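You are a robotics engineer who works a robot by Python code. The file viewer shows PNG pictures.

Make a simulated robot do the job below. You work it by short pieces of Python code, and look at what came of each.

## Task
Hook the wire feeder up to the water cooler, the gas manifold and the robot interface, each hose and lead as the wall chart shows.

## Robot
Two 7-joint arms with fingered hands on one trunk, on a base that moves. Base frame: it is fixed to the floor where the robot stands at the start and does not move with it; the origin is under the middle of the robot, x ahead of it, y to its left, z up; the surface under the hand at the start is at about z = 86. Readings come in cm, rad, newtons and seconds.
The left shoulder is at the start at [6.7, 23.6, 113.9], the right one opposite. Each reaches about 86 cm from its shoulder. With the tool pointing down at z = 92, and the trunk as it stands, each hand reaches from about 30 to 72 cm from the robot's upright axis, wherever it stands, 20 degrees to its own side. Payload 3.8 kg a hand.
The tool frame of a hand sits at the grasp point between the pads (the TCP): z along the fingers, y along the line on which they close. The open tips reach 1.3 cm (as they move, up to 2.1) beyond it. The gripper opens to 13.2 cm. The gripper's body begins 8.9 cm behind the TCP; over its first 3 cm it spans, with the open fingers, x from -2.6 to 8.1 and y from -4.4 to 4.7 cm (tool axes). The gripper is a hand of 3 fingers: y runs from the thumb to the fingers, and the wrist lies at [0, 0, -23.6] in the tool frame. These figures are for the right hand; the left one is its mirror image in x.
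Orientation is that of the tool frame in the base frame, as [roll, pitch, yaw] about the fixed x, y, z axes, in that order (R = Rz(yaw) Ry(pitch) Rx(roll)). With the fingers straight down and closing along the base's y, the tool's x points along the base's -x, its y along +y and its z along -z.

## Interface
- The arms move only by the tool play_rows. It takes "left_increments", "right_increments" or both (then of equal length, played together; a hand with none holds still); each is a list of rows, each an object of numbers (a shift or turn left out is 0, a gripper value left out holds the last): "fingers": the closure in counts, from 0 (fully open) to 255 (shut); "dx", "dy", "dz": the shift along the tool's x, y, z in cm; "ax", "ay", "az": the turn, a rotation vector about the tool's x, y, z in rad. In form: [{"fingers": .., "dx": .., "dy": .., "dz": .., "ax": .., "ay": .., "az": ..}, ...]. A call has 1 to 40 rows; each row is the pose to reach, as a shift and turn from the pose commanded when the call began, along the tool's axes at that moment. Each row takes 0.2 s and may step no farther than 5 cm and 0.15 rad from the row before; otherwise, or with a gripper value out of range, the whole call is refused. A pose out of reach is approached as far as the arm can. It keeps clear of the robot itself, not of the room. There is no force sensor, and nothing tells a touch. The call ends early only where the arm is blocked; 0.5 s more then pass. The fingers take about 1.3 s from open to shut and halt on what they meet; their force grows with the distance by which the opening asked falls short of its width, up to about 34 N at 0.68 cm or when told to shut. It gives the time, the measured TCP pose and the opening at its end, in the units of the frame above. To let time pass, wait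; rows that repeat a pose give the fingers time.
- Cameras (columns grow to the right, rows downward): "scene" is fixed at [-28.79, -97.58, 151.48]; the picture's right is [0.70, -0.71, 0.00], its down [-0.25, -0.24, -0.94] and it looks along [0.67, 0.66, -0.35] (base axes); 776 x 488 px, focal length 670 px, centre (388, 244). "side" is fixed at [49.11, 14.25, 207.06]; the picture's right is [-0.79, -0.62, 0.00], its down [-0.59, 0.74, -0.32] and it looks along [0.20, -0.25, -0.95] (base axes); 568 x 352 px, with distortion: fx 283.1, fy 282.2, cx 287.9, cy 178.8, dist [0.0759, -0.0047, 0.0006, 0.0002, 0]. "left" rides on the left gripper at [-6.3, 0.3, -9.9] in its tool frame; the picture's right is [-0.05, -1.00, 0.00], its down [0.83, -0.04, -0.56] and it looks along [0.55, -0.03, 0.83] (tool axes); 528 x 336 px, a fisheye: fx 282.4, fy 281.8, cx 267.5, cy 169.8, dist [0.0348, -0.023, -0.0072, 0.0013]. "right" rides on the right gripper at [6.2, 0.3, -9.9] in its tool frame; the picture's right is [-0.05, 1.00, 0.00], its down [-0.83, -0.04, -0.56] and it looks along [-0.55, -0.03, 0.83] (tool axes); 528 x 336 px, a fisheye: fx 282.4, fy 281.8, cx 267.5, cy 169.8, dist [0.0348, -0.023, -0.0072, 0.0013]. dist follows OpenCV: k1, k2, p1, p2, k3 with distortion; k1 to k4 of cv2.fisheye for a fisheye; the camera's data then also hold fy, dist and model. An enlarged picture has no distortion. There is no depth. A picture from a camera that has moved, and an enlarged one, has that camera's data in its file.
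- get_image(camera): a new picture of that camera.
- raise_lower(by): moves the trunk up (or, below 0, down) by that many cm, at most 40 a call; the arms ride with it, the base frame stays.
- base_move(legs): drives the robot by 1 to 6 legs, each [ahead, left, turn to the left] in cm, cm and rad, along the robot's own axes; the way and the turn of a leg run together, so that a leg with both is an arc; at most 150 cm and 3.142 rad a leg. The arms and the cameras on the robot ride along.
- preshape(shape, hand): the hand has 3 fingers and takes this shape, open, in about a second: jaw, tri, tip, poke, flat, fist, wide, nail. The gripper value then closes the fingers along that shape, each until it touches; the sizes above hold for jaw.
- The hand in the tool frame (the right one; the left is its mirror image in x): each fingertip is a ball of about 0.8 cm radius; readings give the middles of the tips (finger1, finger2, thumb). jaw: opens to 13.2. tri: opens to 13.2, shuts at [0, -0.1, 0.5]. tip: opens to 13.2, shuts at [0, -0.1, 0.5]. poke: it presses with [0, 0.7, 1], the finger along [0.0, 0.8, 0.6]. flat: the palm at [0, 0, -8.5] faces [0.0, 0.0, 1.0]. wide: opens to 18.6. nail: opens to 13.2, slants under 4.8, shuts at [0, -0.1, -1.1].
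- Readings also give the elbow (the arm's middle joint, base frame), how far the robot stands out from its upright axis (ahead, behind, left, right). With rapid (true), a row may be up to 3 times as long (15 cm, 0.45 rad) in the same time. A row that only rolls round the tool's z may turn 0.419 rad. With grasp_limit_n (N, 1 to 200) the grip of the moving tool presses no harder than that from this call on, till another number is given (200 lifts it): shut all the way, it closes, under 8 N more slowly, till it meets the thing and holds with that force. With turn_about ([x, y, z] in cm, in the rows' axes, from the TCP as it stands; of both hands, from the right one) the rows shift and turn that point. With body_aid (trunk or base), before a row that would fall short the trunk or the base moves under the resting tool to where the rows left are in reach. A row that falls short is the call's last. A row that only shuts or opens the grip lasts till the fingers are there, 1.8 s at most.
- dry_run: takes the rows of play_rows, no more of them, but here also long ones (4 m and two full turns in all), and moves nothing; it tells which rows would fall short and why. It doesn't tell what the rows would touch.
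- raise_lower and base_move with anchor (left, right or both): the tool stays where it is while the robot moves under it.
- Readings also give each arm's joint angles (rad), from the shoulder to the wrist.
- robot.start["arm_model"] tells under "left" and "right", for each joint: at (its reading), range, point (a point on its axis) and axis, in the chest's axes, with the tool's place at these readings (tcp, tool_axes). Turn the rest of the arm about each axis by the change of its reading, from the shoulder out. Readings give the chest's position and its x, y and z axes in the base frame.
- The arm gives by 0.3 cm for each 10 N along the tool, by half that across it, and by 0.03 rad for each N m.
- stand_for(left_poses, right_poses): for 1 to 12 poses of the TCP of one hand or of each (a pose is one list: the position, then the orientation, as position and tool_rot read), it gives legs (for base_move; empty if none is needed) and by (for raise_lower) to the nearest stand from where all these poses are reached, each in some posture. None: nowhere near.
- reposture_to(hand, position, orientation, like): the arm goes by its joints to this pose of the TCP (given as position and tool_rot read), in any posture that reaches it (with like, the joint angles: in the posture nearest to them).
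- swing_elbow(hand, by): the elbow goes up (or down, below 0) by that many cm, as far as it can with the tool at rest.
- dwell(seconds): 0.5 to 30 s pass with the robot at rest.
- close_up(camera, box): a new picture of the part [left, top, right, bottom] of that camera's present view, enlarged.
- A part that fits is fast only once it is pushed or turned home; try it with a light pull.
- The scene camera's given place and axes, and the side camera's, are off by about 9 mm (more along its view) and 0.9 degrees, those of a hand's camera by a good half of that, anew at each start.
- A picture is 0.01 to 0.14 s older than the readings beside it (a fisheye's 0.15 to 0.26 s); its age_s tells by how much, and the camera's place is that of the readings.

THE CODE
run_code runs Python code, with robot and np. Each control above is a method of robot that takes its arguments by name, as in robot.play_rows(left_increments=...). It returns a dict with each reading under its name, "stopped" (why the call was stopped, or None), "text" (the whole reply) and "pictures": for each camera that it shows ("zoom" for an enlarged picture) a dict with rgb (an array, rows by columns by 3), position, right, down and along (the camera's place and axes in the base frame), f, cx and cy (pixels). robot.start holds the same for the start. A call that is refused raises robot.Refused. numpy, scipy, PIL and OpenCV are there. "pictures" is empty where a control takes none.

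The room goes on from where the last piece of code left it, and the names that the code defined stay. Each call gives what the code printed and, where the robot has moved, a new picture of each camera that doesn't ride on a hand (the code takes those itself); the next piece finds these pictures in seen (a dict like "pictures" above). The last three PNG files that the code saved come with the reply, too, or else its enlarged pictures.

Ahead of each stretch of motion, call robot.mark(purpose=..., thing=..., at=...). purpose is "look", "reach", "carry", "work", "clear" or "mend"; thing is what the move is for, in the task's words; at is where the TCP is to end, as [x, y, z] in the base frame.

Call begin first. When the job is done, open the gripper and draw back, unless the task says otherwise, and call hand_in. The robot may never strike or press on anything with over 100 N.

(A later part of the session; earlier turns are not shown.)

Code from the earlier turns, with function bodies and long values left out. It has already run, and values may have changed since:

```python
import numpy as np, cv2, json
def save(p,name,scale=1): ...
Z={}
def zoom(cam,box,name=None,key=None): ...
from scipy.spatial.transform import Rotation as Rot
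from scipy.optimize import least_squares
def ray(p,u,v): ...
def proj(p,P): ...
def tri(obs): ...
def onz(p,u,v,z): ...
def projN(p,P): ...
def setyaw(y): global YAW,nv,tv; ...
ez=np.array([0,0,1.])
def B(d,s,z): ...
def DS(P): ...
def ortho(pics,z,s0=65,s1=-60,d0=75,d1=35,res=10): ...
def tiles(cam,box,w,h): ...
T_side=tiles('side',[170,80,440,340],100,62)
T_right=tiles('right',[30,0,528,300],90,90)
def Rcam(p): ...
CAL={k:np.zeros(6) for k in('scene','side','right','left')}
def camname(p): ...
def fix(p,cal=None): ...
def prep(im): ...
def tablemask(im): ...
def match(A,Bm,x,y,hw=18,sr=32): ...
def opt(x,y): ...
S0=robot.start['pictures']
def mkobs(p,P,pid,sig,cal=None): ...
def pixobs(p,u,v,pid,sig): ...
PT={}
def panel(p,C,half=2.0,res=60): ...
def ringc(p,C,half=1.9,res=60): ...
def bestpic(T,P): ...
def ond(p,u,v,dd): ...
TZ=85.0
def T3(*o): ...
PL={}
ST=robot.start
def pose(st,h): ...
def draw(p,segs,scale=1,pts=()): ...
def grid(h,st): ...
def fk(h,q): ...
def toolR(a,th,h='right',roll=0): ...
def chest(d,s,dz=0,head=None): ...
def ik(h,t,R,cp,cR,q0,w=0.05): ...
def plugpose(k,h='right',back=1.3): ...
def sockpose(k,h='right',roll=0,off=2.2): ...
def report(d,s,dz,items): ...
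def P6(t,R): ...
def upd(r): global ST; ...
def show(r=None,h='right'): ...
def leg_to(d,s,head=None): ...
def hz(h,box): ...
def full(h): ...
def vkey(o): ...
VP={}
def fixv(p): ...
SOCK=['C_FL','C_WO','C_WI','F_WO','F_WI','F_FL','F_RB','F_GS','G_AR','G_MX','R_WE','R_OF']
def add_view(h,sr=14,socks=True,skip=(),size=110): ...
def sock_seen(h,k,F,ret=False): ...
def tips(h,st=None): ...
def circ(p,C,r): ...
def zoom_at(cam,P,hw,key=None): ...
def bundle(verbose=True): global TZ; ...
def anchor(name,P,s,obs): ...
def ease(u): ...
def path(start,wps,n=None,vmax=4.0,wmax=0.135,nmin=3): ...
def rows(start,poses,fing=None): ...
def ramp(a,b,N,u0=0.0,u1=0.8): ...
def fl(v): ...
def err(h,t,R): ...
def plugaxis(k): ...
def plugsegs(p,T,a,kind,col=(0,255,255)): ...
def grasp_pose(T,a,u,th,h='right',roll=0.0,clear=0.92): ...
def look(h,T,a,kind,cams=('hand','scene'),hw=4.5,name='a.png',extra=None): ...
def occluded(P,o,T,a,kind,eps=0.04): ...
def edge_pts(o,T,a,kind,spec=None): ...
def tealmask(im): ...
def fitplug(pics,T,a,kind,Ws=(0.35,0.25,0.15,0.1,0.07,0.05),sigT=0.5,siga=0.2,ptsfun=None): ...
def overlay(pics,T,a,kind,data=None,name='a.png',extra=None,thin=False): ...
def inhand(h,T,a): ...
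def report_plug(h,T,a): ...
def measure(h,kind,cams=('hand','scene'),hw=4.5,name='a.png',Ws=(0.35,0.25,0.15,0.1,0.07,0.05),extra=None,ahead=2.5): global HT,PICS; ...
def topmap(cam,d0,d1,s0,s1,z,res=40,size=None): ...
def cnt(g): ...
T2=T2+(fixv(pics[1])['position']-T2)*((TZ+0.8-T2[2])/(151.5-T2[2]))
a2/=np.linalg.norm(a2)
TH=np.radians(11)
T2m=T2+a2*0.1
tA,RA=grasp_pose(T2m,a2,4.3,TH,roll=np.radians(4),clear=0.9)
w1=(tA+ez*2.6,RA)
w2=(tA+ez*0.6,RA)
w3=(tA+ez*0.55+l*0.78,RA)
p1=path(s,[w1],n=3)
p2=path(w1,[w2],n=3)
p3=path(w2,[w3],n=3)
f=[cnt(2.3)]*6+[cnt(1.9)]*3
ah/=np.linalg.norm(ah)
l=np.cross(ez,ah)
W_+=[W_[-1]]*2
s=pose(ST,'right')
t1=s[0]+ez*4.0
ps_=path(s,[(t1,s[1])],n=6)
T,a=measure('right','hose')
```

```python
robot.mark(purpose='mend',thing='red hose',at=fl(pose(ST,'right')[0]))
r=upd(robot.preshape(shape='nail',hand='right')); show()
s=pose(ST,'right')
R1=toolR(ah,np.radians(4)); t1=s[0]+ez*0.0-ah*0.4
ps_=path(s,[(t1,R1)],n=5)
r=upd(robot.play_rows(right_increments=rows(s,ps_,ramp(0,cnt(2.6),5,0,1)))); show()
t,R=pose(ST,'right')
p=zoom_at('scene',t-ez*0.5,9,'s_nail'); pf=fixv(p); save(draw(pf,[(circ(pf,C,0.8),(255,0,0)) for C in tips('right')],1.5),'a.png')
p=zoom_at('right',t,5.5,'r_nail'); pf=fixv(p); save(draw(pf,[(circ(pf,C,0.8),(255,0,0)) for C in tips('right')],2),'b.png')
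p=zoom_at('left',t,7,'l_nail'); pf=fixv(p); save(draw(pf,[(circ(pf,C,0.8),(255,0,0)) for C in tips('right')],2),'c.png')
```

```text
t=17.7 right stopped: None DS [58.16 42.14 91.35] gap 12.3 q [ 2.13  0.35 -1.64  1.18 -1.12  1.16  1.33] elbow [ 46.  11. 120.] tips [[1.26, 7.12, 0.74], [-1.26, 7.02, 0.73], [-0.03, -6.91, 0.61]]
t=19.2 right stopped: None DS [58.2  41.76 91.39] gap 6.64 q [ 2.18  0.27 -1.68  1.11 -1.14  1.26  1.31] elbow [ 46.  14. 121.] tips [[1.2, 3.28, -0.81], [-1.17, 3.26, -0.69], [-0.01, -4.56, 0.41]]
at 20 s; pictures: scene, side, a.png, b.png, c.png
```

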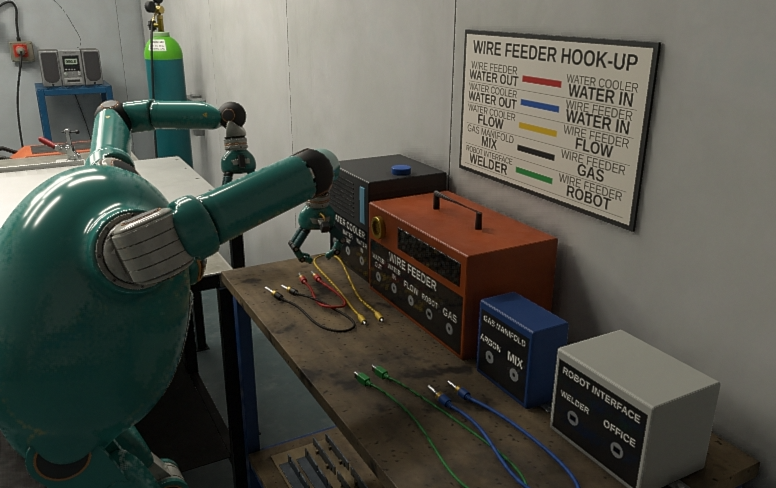

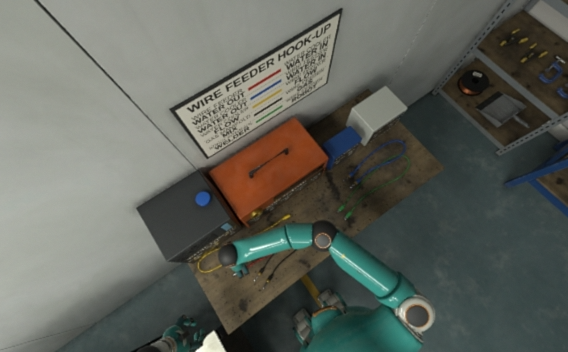

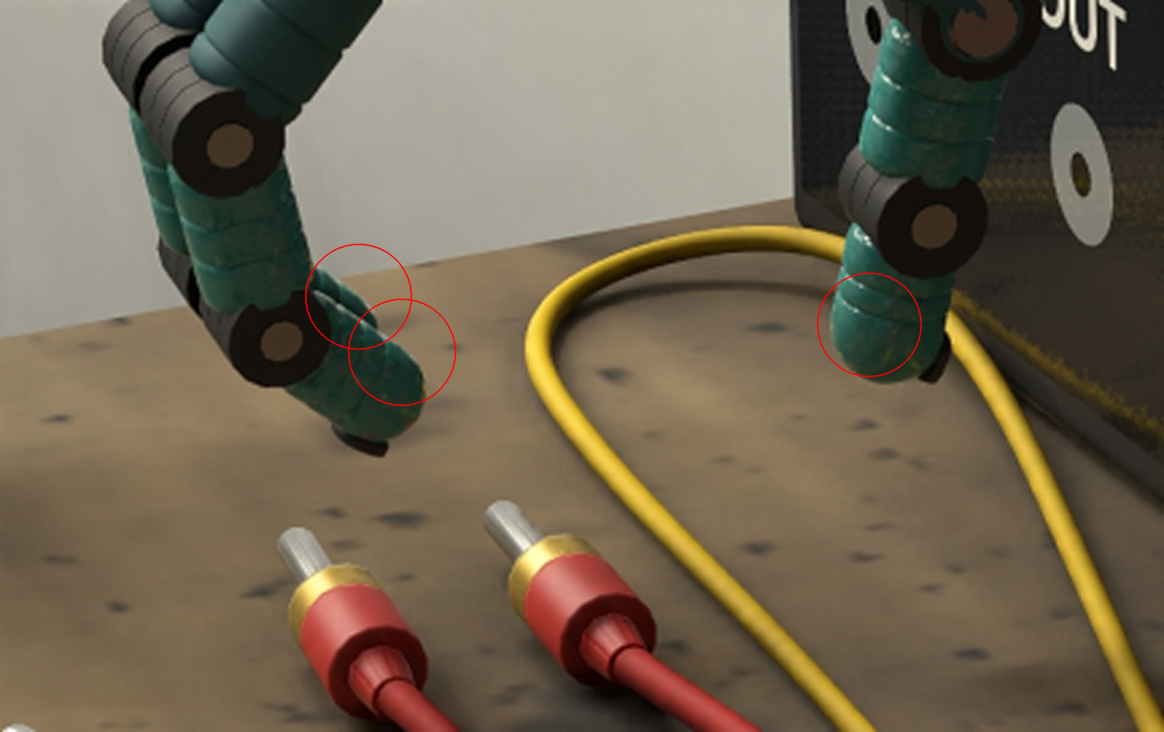

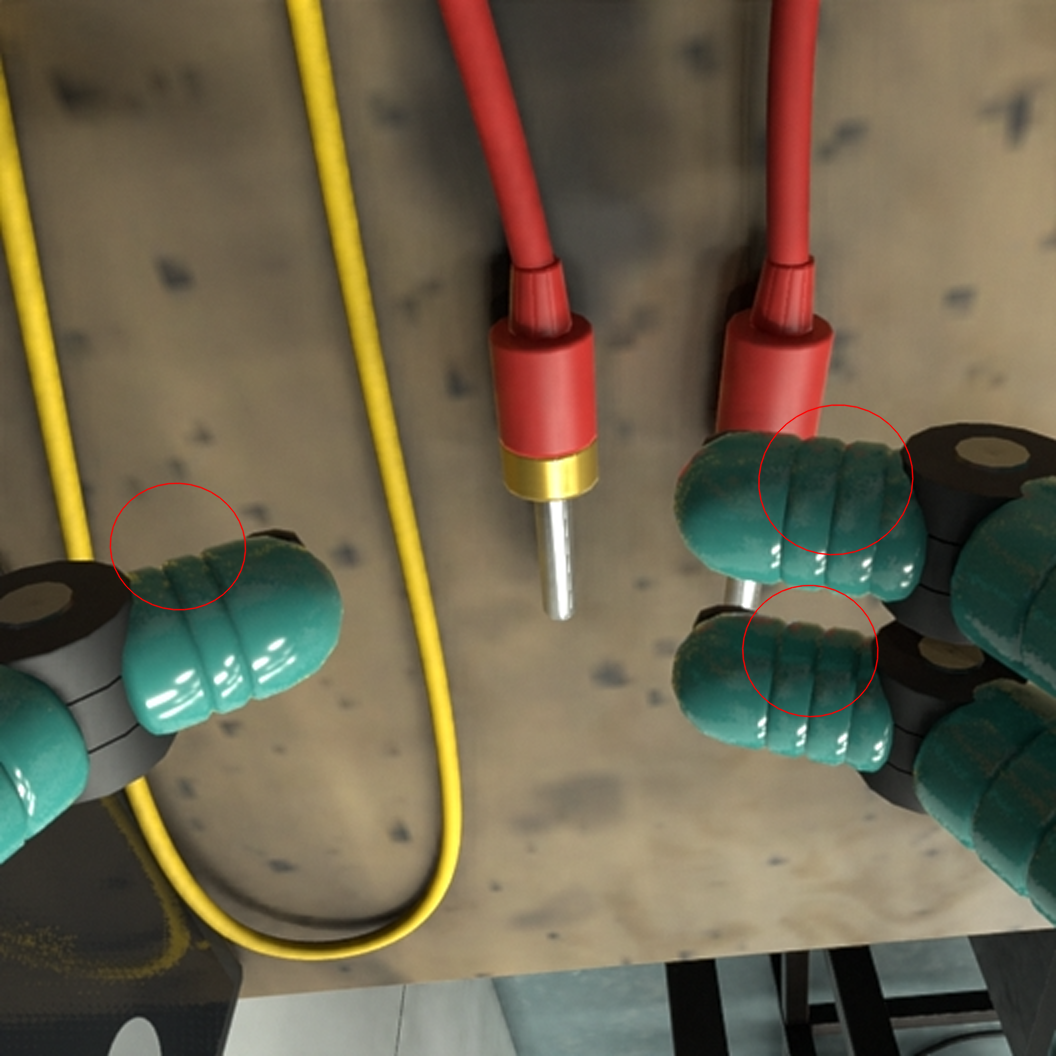

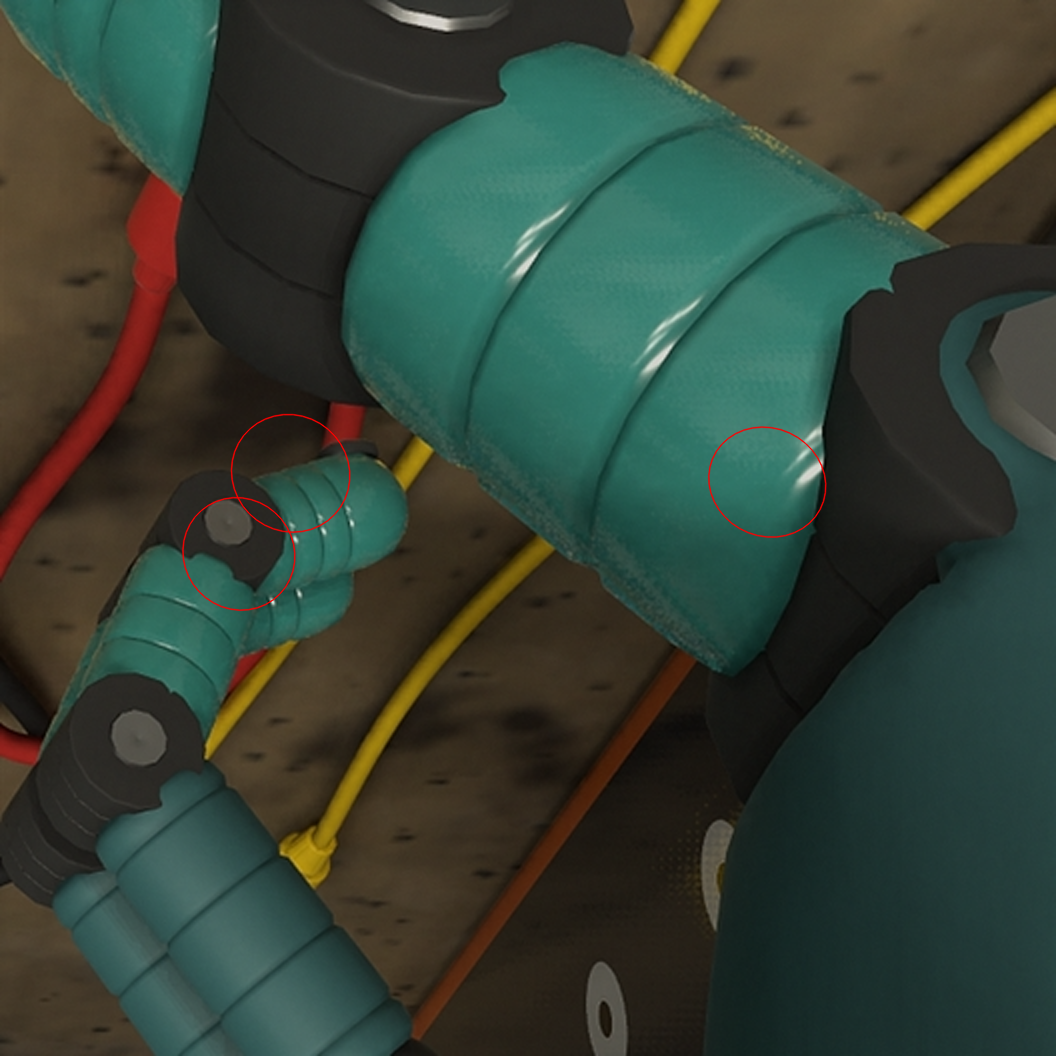

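```python
r=robot.get_image(camera='right'); print(r.keys()); print(r['text'])
if 'right_position' in r: upd(r)
t,R=pose(ST,'right')
p=zoom_at('scene',t-ez*0.5,9,'s_nail'); pf=fixv(p); save(draw(pf,[(circ(pf,C,0.8),(255,0,0)) for C in tips('right')],1.5),'a.png')
p=zoom_at('right',t,5.5,'r_nail'); pf=fixv(p); save(draw(pf,[(circ(pf,C,0.8),(255,0,0)) for C in tips('right')],1.5),'b.png')
```

```text
dict_keys(['stopped', 'text', 'taken', 'pictures'])
taken
at 20 s; pictures: a.png, b.png
```

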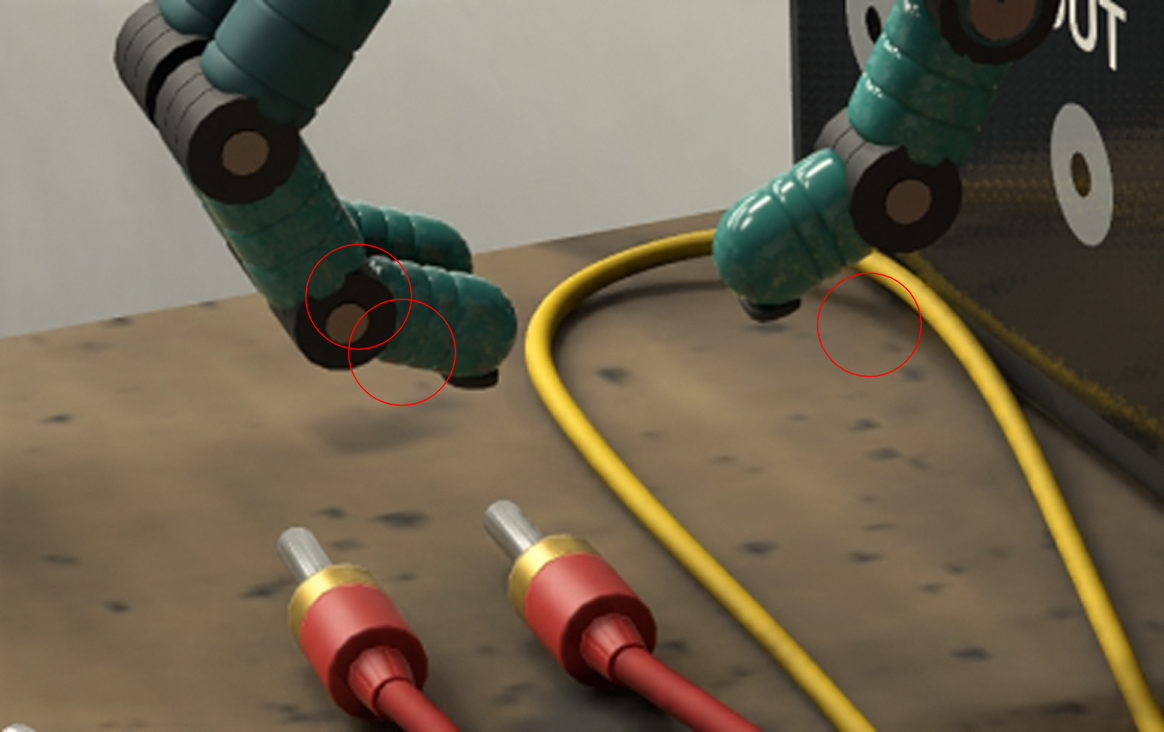

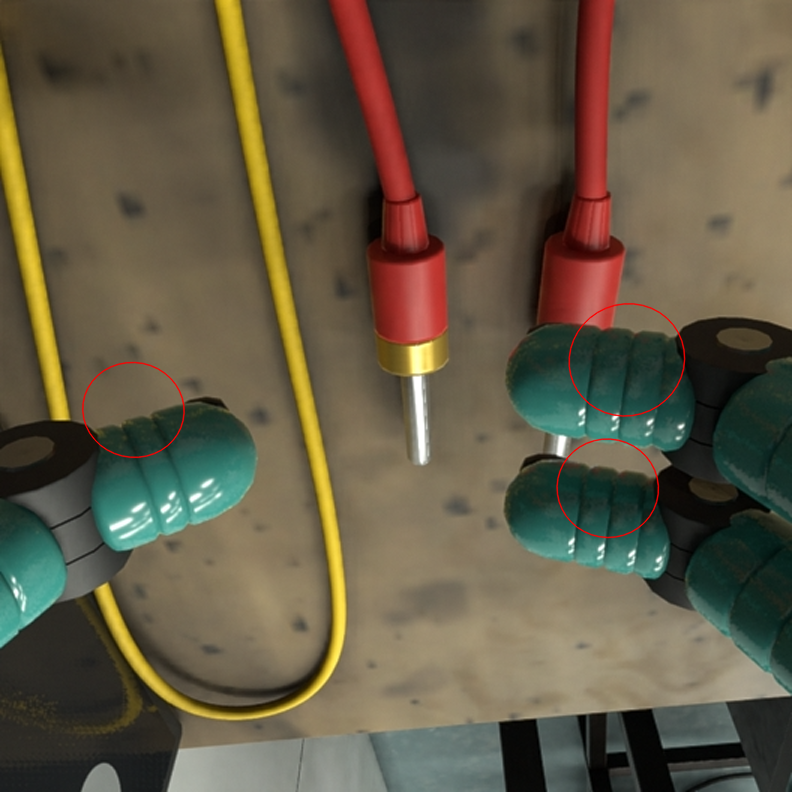

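```python
def plugpics(T,a,cams,hw=4.5): return [zoom_at(c,T-a*3,hw*(1.5 if c in('scene','side') else 1)) for c in cams]
WS=(0.6,0.45,0.3,0.2,0.15,0.1,0.07,0.05)
a=toolR(tv,0)[:,0]*-1
T_,a_=B(58.5,45.9,86.75),B(np.cos(np.radians(86)),np.sin(np.radians(86)),0)
pics=plugpics(T_,a_,('right','scene')); Tr2,ar2,_=fitplug(pics,T_,a_,'hose',WS); report_plug('right',Tr2,ar2); overlay(pics,Tr2,ar2,'hose',name='a.png')
T_,a_=PL['r1'][0],plugaxis('r1')
pics=plugpics(T_,a_,('right','scene')); Tr1,ar1,_=fitplug(pics,T_,a_,'hose',WS); report_plug('right',Tr1,ar1); overlay(pics,Tr1,ar1,'hose',name='b.png')
save(topmap('scene',64,42,52,20,TZ+0.3,res=35),'c.png')
```

```text
tip [58.57 46.38 86.73] az 84.8 pitch 0.5 | in hand [-4.3   0.05  4.97] tilt 3.5 yaw 0.2
   finger u 5.83 lateral 3.26 above 5.43   finger u 3.46 lateral 3.23 above 5.45   finger u 4.58 lateral -4.59 above 4.28
tip [55.27 46.77 86.78] az 81.3 pitch 0.7 | in hand [-4.38  3.37  4.94] tilt 3.2 yaw -3.2
   finger u 5.88 lateral -0.42 above 5.42   finger u 3.51 lateral -0.31 above 5.44   finger u 4.17 lateral -8.16 above 4.30
at 20 s; pictures: a.png, b.png, c.png
```

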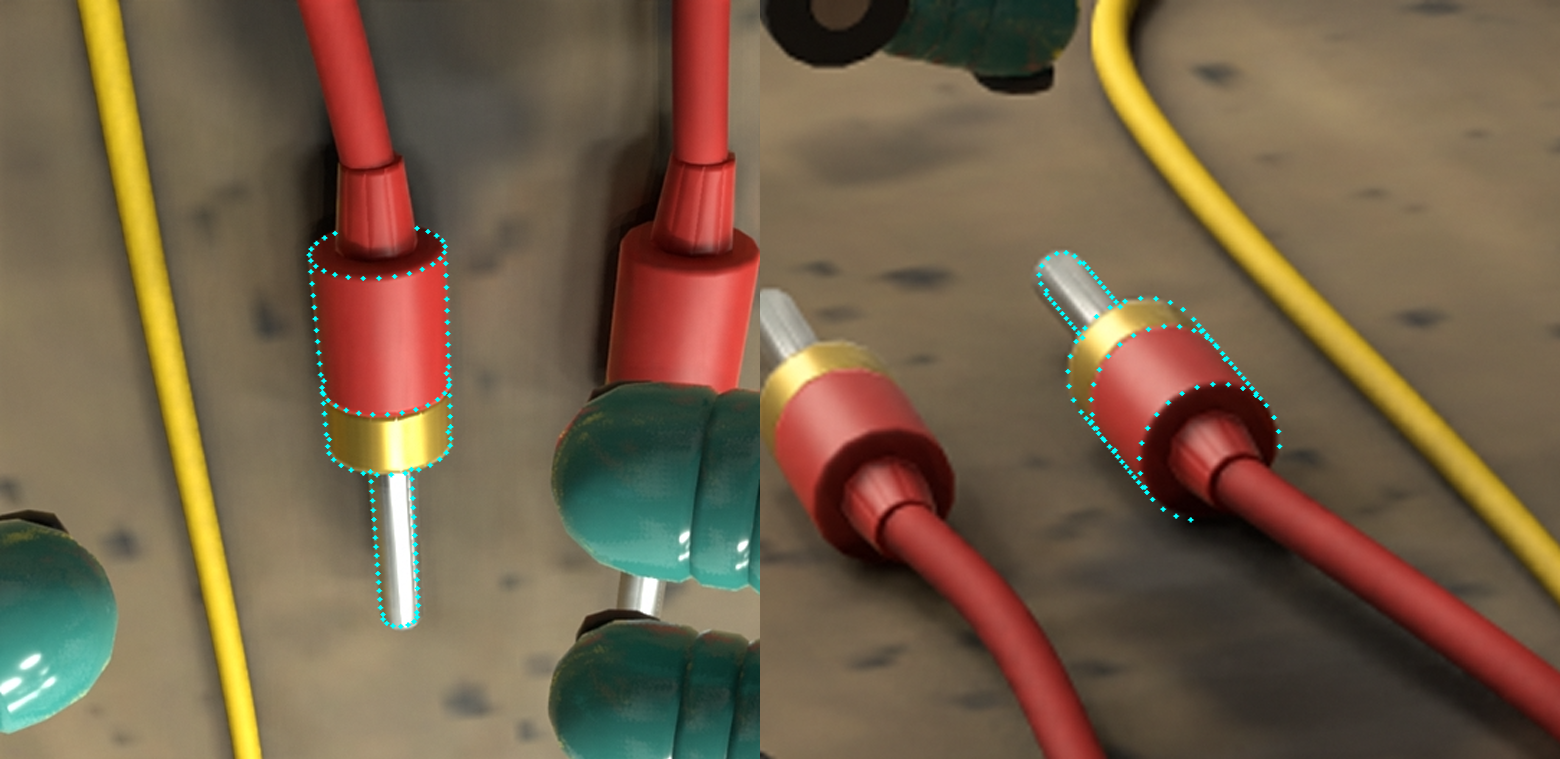

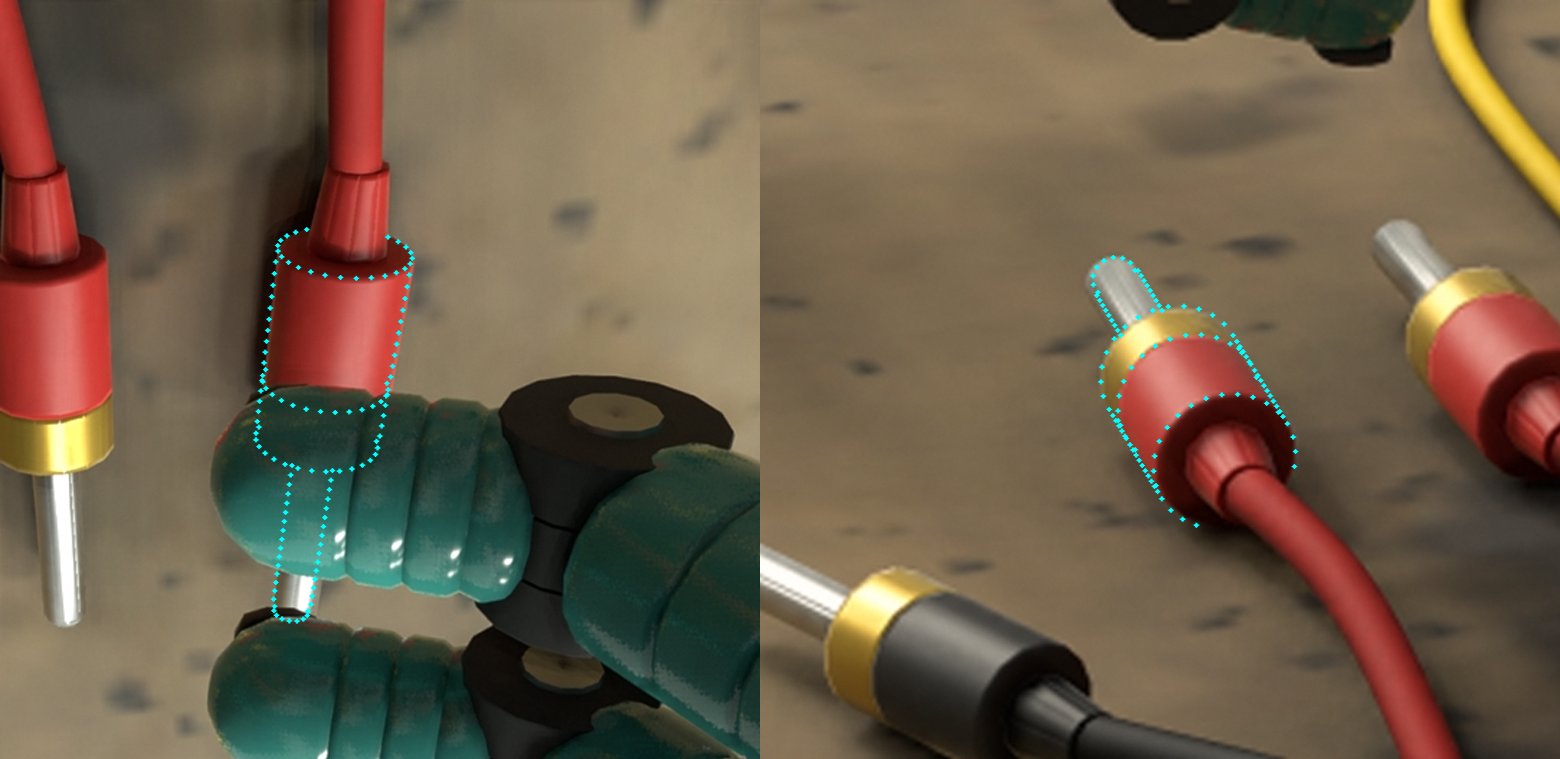

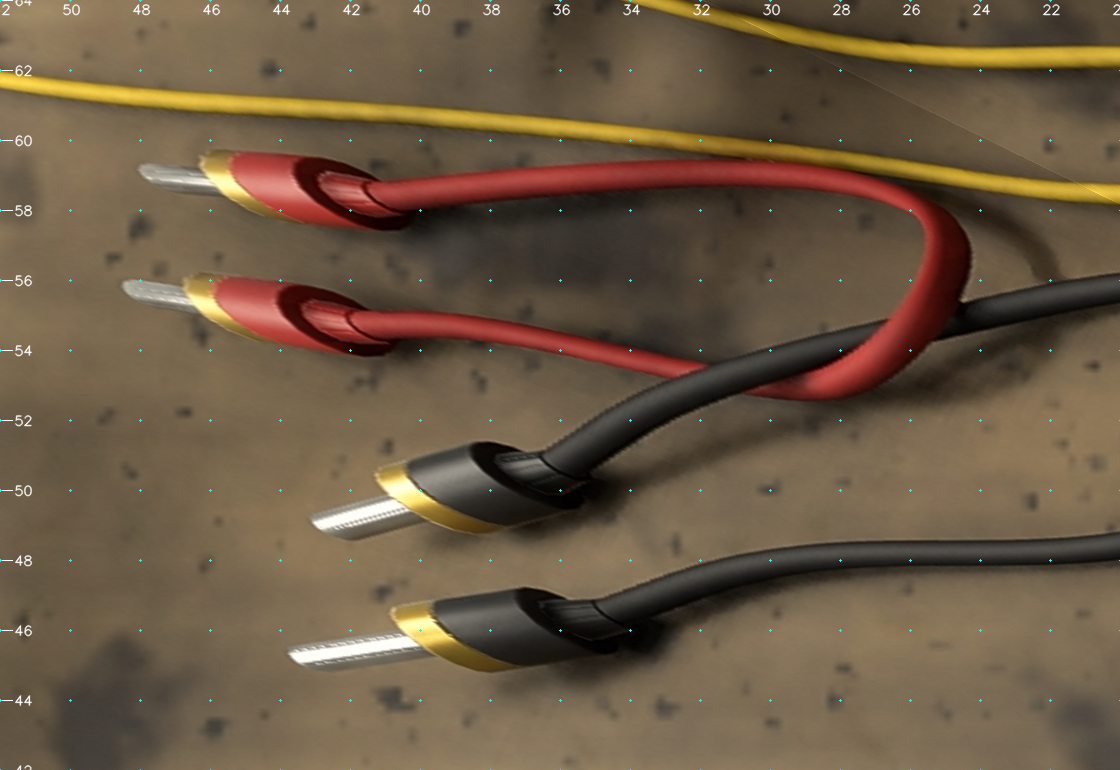

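```python
def flat(a): a=np.array([a[0],a[1],0.]); return a/np.linalg.norm(a)
ah=flat(ar1); l=np.cross(ez,ah); Rg=toolR(ah,np.radians(1.0)); C=Tr1-ar1*4.17
tg=np.array([C[0],C[1],TZ-0.2])
s=pose(ST,'right'); w=(tg+ez*2.6+l*0.3,Rg)
ps_=path(s,[w],n=5)
robot.mark(purpose='reach',thing='red hose',at=fl(tg))
r=upd(robot.play_rows(right_increments=rows(s,ps_+[ps_[-1]]*1,cnt(1.8)))); show(); print(err('right',*w),[DS(v).round(2) for v in tips('right')])
HT=inhand('right',Tr1,ar1)
```

```text
t=21.4 right stopped: None DS [54.3  42.68 88.25] gap 1.88 q [ 2.19  0.22 -1.73  1.21 -1.18  1.22  1.49] elbow [ 45.  15. 121.] tips [[1.17, 1.76, -1.09], [-1.24, 1.6, -1.18], [0.04, -1.8, -1.13]]
([-0.04, -0.01, -0.13], [-0.0011, -0.0045, 0.0033]) [array([52.37, 41.77, 89.31]), array([52.89, 44.12, 89.44]), array([56.06, 42.36, 89.39])]
at 21 s; pictures: scene, side
```

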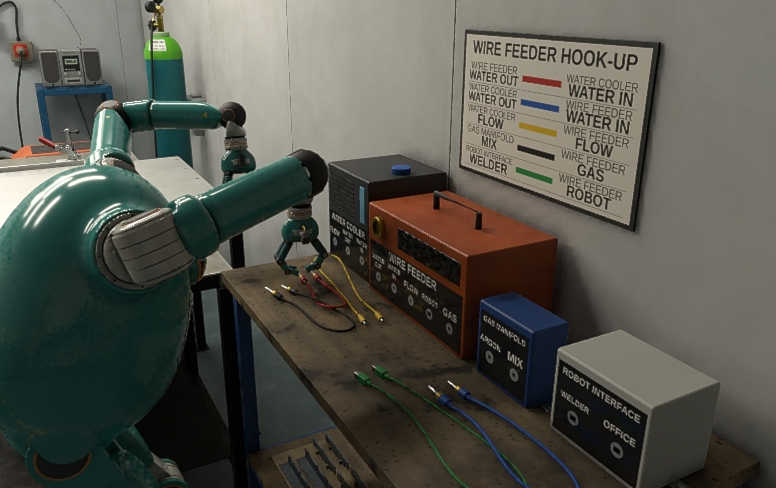

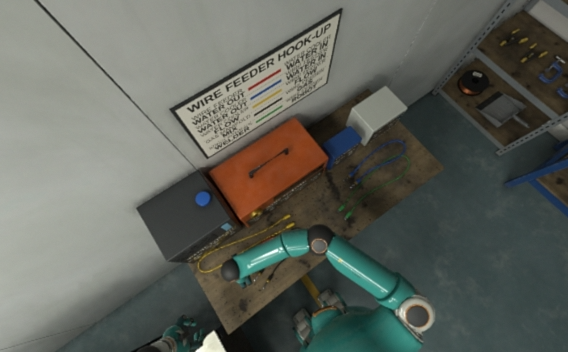

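```python
T,a=measure('right','hose',hw=5.5,extra=lambda pf:[(circ(pf,C,0.8),(255,0,0)) for C in tips('right')])
```

```text
edges [128, 108]
tip [55.42 47.18 86.61] az 81.6 pitch 1.1 | in hand [-4.59 -0.44  1.72] tilt -0.1 yaw 0.1
   finger u 5.75 lateral 2.21 above 2.82   finger u 3.34 lateral 2.04 above 2.91   finger u 4.62 lateral -1.36 above 2.86
at 21 s; pictures: a.png
```

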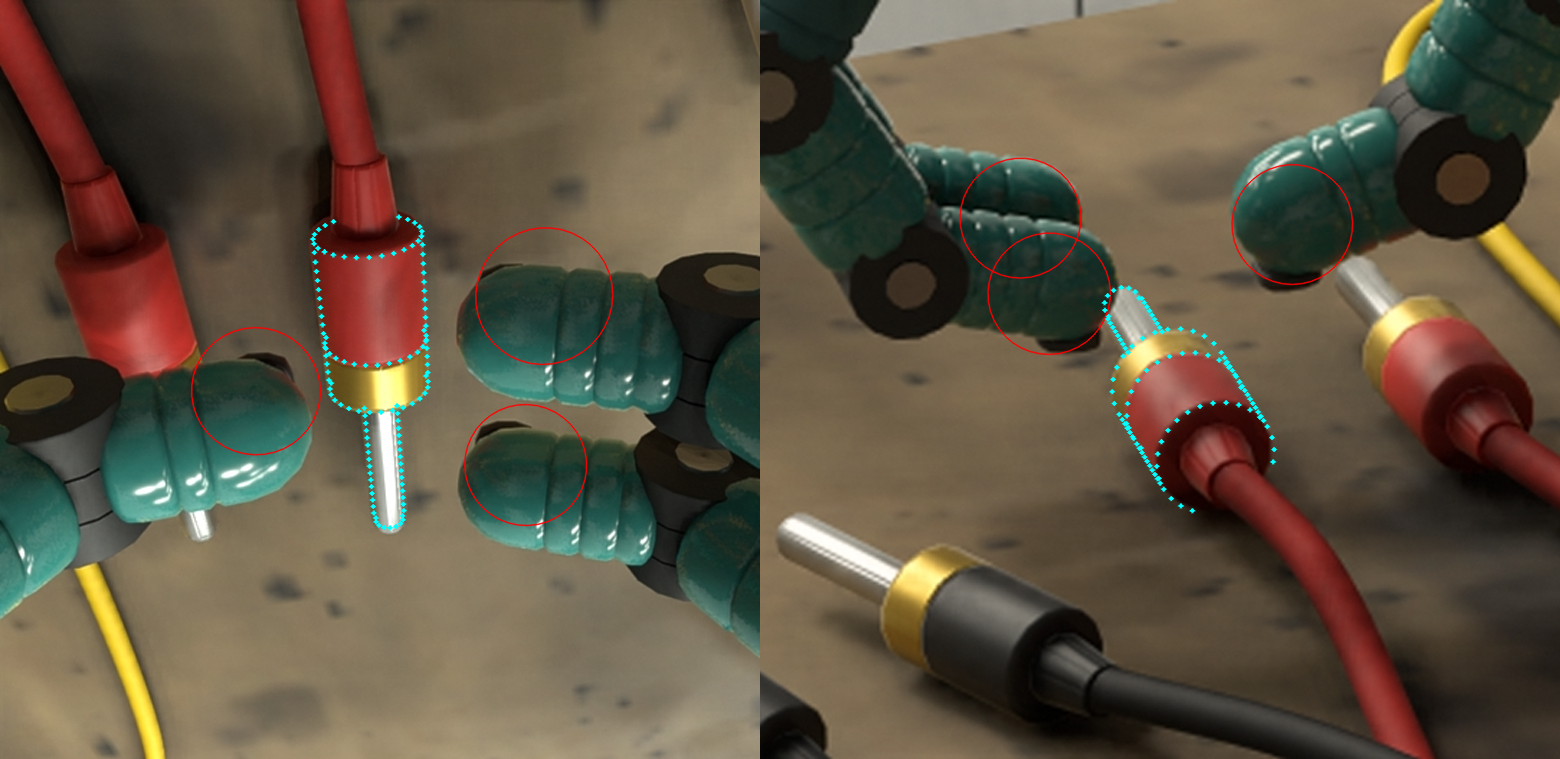

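```python
t,R=pose(ST,'right'); F=full('right')
print('cam in tool',(R.T@(F['position']-t)).round(3),(R.T@Rcam(F)).round(4).tolist(),F['age_s'])
t0,R0t=pose(robot.start,'right'); M0=(R0t.T@(S0['right']['position']-t0),R0t.T@Rcam(S0['right'])); print('at start',M0[0].round(3),M0[1].round(4).tolist())
print({k:(np.round(v,4).tolist() if k!='cam' else v) for k,v in PICS[0].items() if k!='rgb'})
def toolpose_from(p,M=M0):
    Rt=Rcam(p)@M[1].T; return np.array(p['position'])-Rt@M[0],Rt
p=Z['r1z']; tt,RR=toolpose_from(p); pf=fixv(p)
a_=draw(pf,[(circ(pf,tt+RR@np.array(v),0.78),(255,0,0)) for v in [[1.21, 2.01, 0.54], [-1.25, 2.02, 0.47], [-0.04, -2.03, 0.4]]],1.5)
p=zoom_at('right',t,5.5); pf=fixv(p); b_=draw(pf,[(circ(pf,C,0.78),(255,0,0)) for C in tips('right')],1.5)
save(np.hstack([a_,b_]),'a.png')
Ff=fixv(F); save(draw(Ff,[(circ(Ff,C,0.78),(255,0,0)) for C in tips('right')]+plugsegs(Ff,Tr1,ar1,'hose')+plugsegs(Ff,Tr2,ar2,'hose')+[([PT[k]+1.2*(np.cos(w)*tv+np.sin(w)*ez) for w in np.linspace(0,6.3,30)],(255,0,0)) for k in SOCK[:4]],2.5),'b.png')
```

```text
cam in tool [  6.097   0.28  -10.066] [[-0.0526, -0.8299, -0.5554], [0.9986, -0.044, -0.0287], [-0.0006, -0.5561, 0.8311]] 0.177
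at start [ 6.2   0.35 -9.94] [[-0.0532, -0.8307, -0.5542], [0.9986, -0.0447, -0.0289], [-0.0008, -0.555, 0.8319]]
{'position': [61.12, 20.32, 98.21], 'right': [-0.8857, 0.4643, -0.0031], 'down': [0.3799, 0.7283, 0.5703], 'along': [0.2671, 0.504, -0.8214], 'f': 625.2, 'cx': 281.4, 'cy': 291.7, 'age_s': 0.177, 'cam': 'right'}
at 21 s; pictures: a.png, b.png
```

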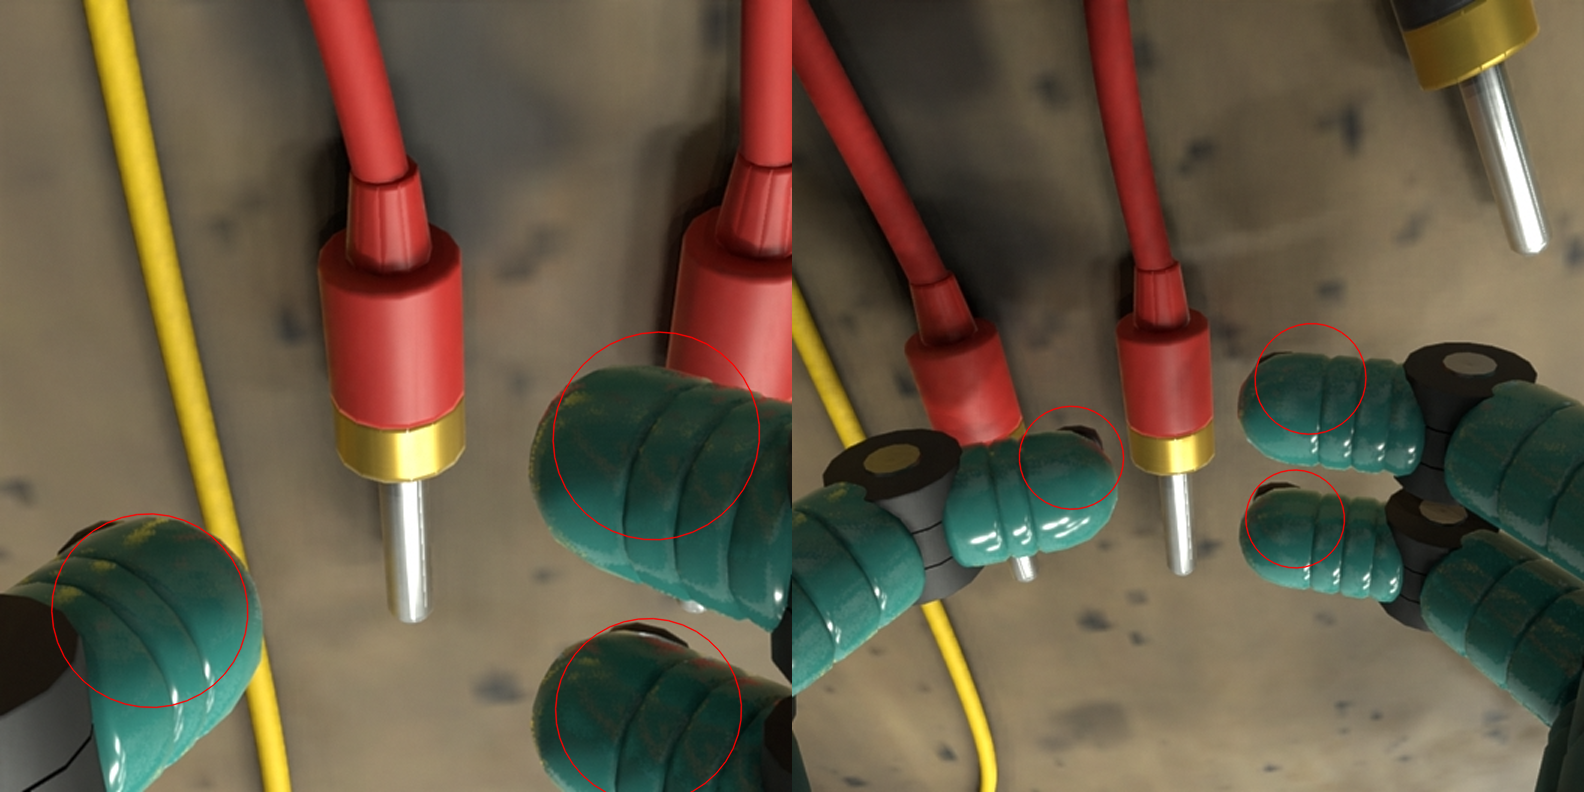

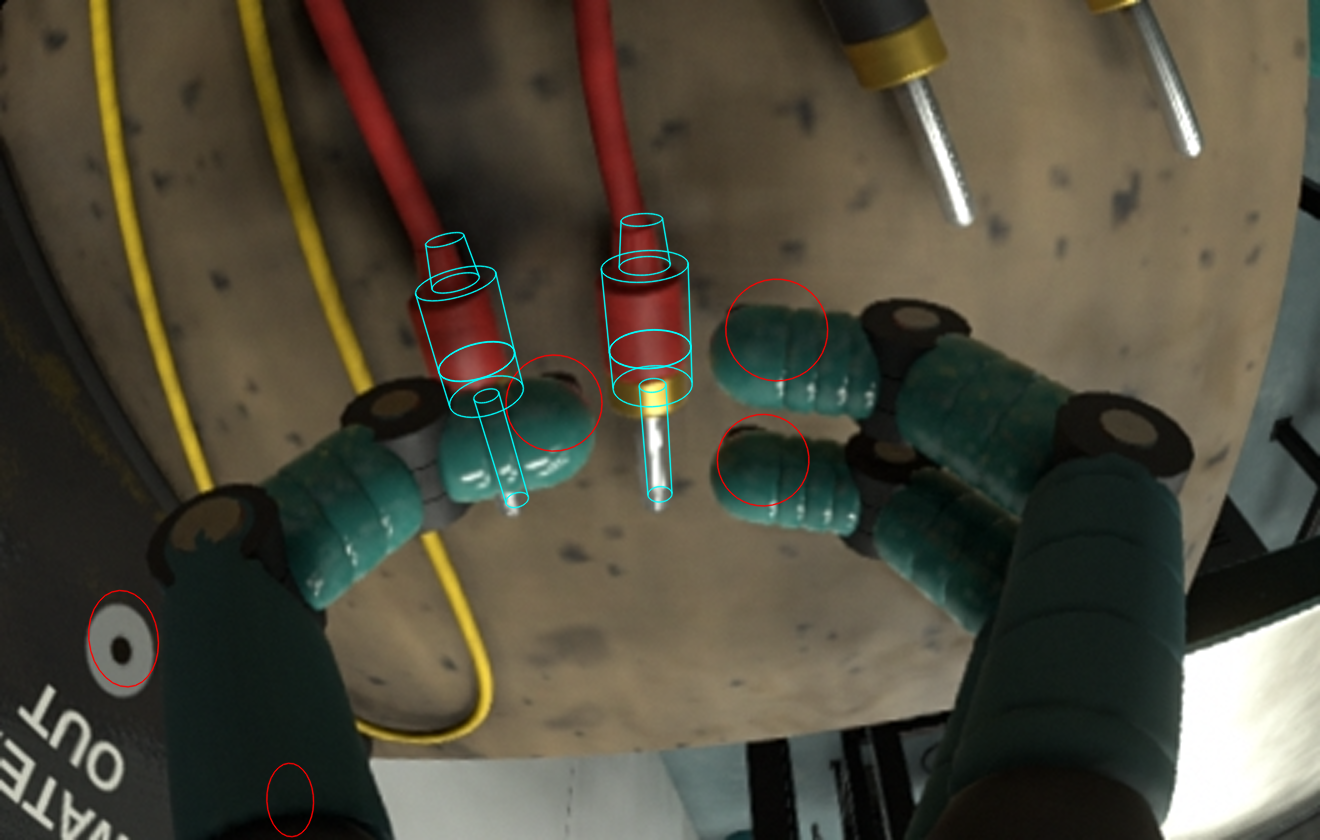

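```python
from scipy.ndimage import minimum_filter
RES=20; KW=dict(d0=70,d1=37,s0=60,s1=-56,res=RES)
def prep2(im):
    g=np.log(cv2.cvtColor(im,cv2.COLOR_RGB2GRAY).astype(np.float32)+5); return cv2.GaussianBlur(g,(0,0),2.0)-cv2.GaussianBlur(g,(0,0),9)
def build_map():
    global SPK
    SPK=[]
    for T in (T_side,T_right):
        im=ortho([fixv(p) for p in T],TZ,**KW); g=prep2(im); m=cv2.erode(tablemask(im).astype(np.uint8),np.ones((5,5))); m=cv2.blur(m.astype(np.float32),(37,37))
        ys,xs=np.where((g==minimum_filter(g,15))&(g<-0.07)&(m>0.9))
        for y,x in zip(ys,xs):
            if y<20 or x<20 or y>g.shape[0]-21 or x>g.shape[1]-21: continue
            P=B(70-y/RES,60-x/RES,TZ)
            if P@nv>66.3 or P@nv<39.5 or any(np.linalg.norm(P-q[0])<0.6 for q in SPK): continue
            SPK.append((P,g[y-11:y+12,x-11:x+12].copy()))
    print('specks',len(SPK))
build_map()
def see_specks(h,F=None,sr=10,maxd=45,size=130):
    F=F or full(h); Ff=fixv(F); Ps=np.array([q[0] for q in SPK]); v=Ps-Ff['position']; dist=np.linalg.norm(v,axis=1); uv=projN(Ff,Ps)
    ok=(uv[:,0]>12)&(uv[:,0]<516)&(uv[:,1]>12)&(uv[:,1]<324)&(dist<maxd)&(-v[:,2]/dist>0.33)&(v@Ff['along']>0)
    tl={}; out=[]; a=(np.arange(-11-sr-14,12+sr+14))/RES; Sg,Dg=np.meshgrid(-a,-a); off=Sg[...,None]*tv+Dg[...,None]*nv
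    for i in np.where(ok)[0]:
        if dist[i]<17: p=Ff
        else:
            key=(int(uv[i,0]//90),int(uv[i,1]//90))
            if key not in tl:
                x0=min(max(key[0]*90-25,0),528-140); y0=min(max(key[1]*90-25,0),336-140); tl[key]=fixv(hz(h,[x0,y0,x0+140,y0+140]))
            p=tl[key]
        q=projN(p,Ps[i]+off).astype(np.float32); im=cv2.remap(p['rgb'],q[...,0],q[...,1],cv2.INTER_CUBIC,borderMode=cv2.BORDER_REPLICATE)
        c=cv2.matchTemplate(prep2(im)[14:-14,14:-14],SPK[i][1],cv2.TM_CCOEFF_NORMED); _,mx,_,(x,y)=cv2.minMaxLoc(c)
        if mx<0.85 or x in(0,2*sr) or y in(0,2*sr): continue
        px=im[14+y:14+y+23,14+x:14+x+23].reshape(-1,3).mean(0)
        if not(px[0]>px[1]>px[2] and px[0]<1.5*px[1]): continue
        dx=0.5*(c[y,x-1]-c[y,x+1])/(c[y,x-1]-2*c[y,x]+c[y,x+1]); dy=0.5*(c[y-1,x]-c[y+1,x])/(c[y-1,x]-2*c[y,x]+c[y+1,x])
        P=Ps[i]-(x+dx-sr)/RES*tv-(y+dy-sr)/RES*nv; d=Rcam(Ff).T@(P-Ff['position']); out.append((Ps[i],d/np.linalg.norm(d),0.025/dist[i]))
    return F,out
LOC=[]
def locate(h,socks=(),verbose=True):
    F,ob=see_specks(h); Ff=fixv(F); n1=len(ob)
    for k in socks:
        c=sock_seen(h,k,F)
        if c is not None: d=Rcam(Ff).T@(c-Ff['position']); ob.append((PT[k],d/np.linalg.norm(d),0.012/np.linalg.norm(d)))
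    key=(h,)+tuple(np.round(np.array(F['position'],float),2)); R0_=Rcam(F)
    if len(ob)<4: print('few specks',len(ob)); return F
    P=np.array([o[0] for o in ob]); D=np.array([o[1] for o in ob]); sg=np.array([o[2] for o in ob])
    def res(x):
        c=CAL[h]+x; v=Rot.from_rotvec(c[3:]).inv().apply((P-F['position'])@R0_-c[:3]); v/=np.linalg.norm(v,axis=1)[:,None]
        return np.concatenate([((v-D)/sg[:,None]).ravel(),x[:3]/0.2,x[3:]/0.003])
    r=least_squares(res,np.zeros(6),loss='soft_l1',x_scale=[1,1,1,.05,.05,.05]); r=least_squares(res,r.x,loss='cauchy',f_scale=1.5,x_scale=[1,1,1,.05,.05,.05]); VP[key]=r.x
    e=np.linalg.norm(res(r.x)[:-6].reshape(-1,3),axis=1); LOC.append((h,r.x.copy(),pose(ST,h),fixv(F),int((e<3).sum())))
    if verbose: print('located',h,'specks',n1,'socks',len(ob)-n1,'inliers',(e<3).sum(),'med %.2f'%np.median(e),'corr',r.x.round(4).tolist())
    return F
F=locate('right',socks=SOCK[:4]); FLx=locate('left',socks=SOCK[:6])
HT=inhand('right',Tr1,ar1)
T,a=measure('right','hose',hw=5.5,extra=lambda pf:[(circ(pf,C,0.8),(255,0,0)) for C in tips('right')])
```

```text
specks 390
located right specks 25 socks 0 inliers 24 med 0.76 corr [0.1342, -0.2899, 0.0728, 0.0005, -0.0005, 0.0009]
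located left specks 46 socks 1 inliers 46 med 0.53 corr [0.0321, -0.0698, -0.0462, 0.0001, 0.0005, 0.0016]
edges [128, 107]
tip [55.22 46.74 86.77] az 81.5 pitch 0.4 | in hand [-4.12 -0.31  1.55] tilt 0.6 yaw 0.0
   finger u 5.32 lateral 2.07 above 2.59   finger u 2.91 lateral 1.91 above 2.70   finger u 4.19 lateral -1.49 above 2.64
at 21 s; pictures: a.png
```

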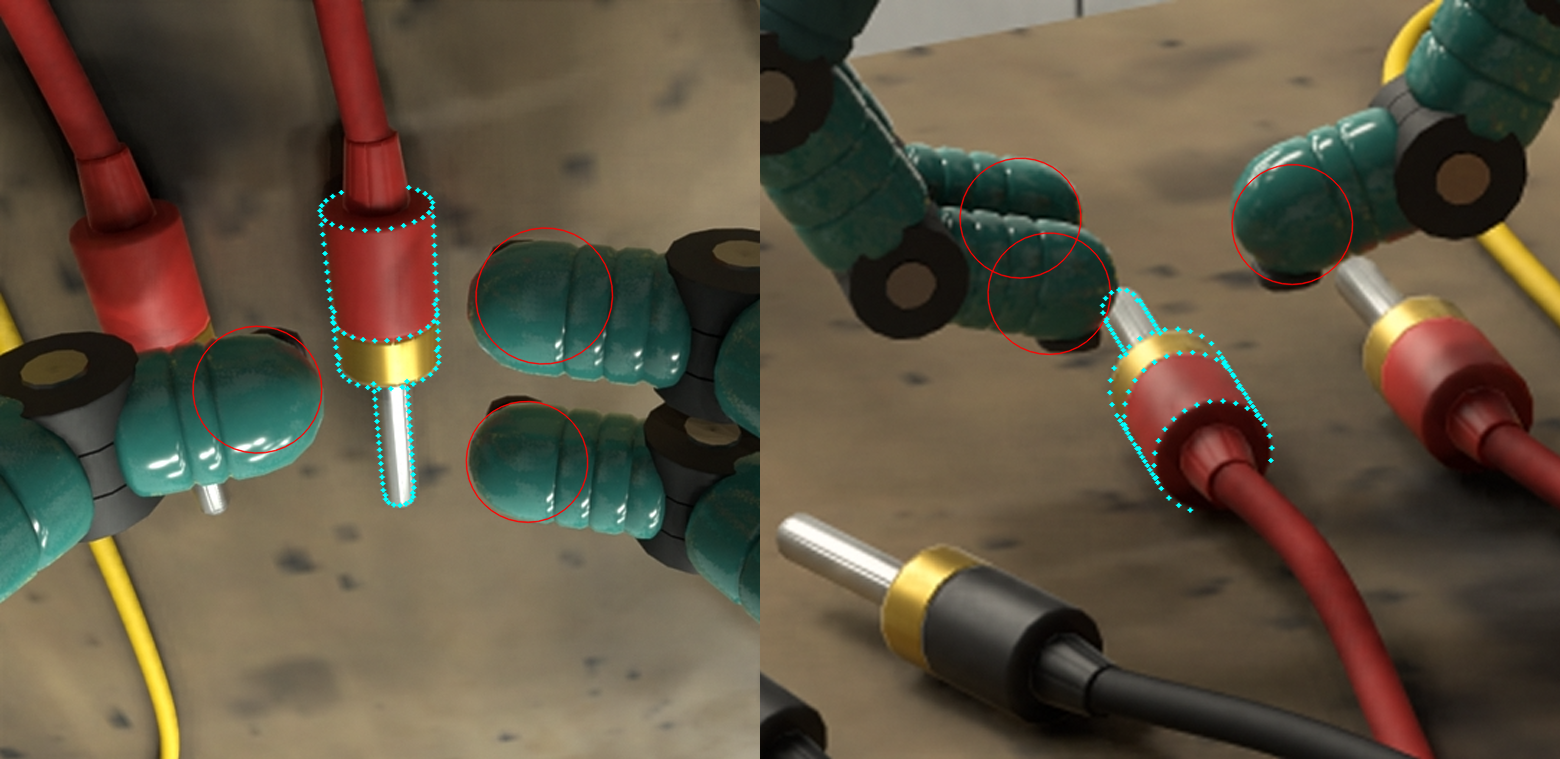

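```python
def shift_cal(h,d):
    d=np.array(list(d)+[0]*(6-len(d)),float); CAL[h]=CAL[h]+d
    for k in VP:
        if k[0]==h: VP[k]=VP[k]-d
shift_cal('right',(0.09,-0.14,0.0))
MN={}
for h in('left','right'):
    t0,R0t=pose(robot.start,h); MN[h]=[R0t.T@(S0[h]['position']-t0),R0t.T@Rcam(S0[h])]; print(h,MN[h][0].round(3))
MN['right'][0]=np.array([6.2,0.32,-9.93]); MN['left'][0]=np.array([-6.25,0.36,-9.92])
def tpose(h,F):
    "tool pose from the located hand picture"
    Ff=fixv(F); c=CAL[h]; Mt=MN[h][0]+MN[h][1]@c[:3]; MR=MN[h][1]@Rot.from_rotvec(c[3:]).as_matrix()
    Rt=Rcam(Ff)@MR.T; return Ff['position']-Rt@Mt,Rt
def adopt(h,F,w=0.75):
    "blend the picture's pose into the readings"
    t,R=pose(ST,h); t2,R2=tpose(h,F); print('picture - reading',DS(t2-t).round(2),Rot.from_matrix(R2@R.T).as_rotvec().round(4))
    ST[h+'_position']=list(t+w*(t2-t))
adopt('right',F)
HT=inhand('right',T,a)
T,a=measure('right','hose',hw=5.5,extra=lambda pf:[(circ(pf,C,0.8),(255,0,0)) for C in tips('right')])
```

```text
left [-6.21   0.447 -9.92 ]
right [ 6.2   0.35 -9.94]
picture - reading [-0.    0.03 -0.  ] [ 0.0007 -0.0005 -0.0004]
edges [128, 107]
tip [55.22 46.74 86.77] az 81.5 pitch 0.4 | in hand [-4.1  -0.31  1.55] tilt 0.5 yaw -0.0
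   finger u 5.30 lateral 2.07 above 2.59   finger u 2.89 lateral 1.91 above 2.70   finger u 4.17 lateral -1.49 above 2.64
at 21 s; pictures: a.png
```

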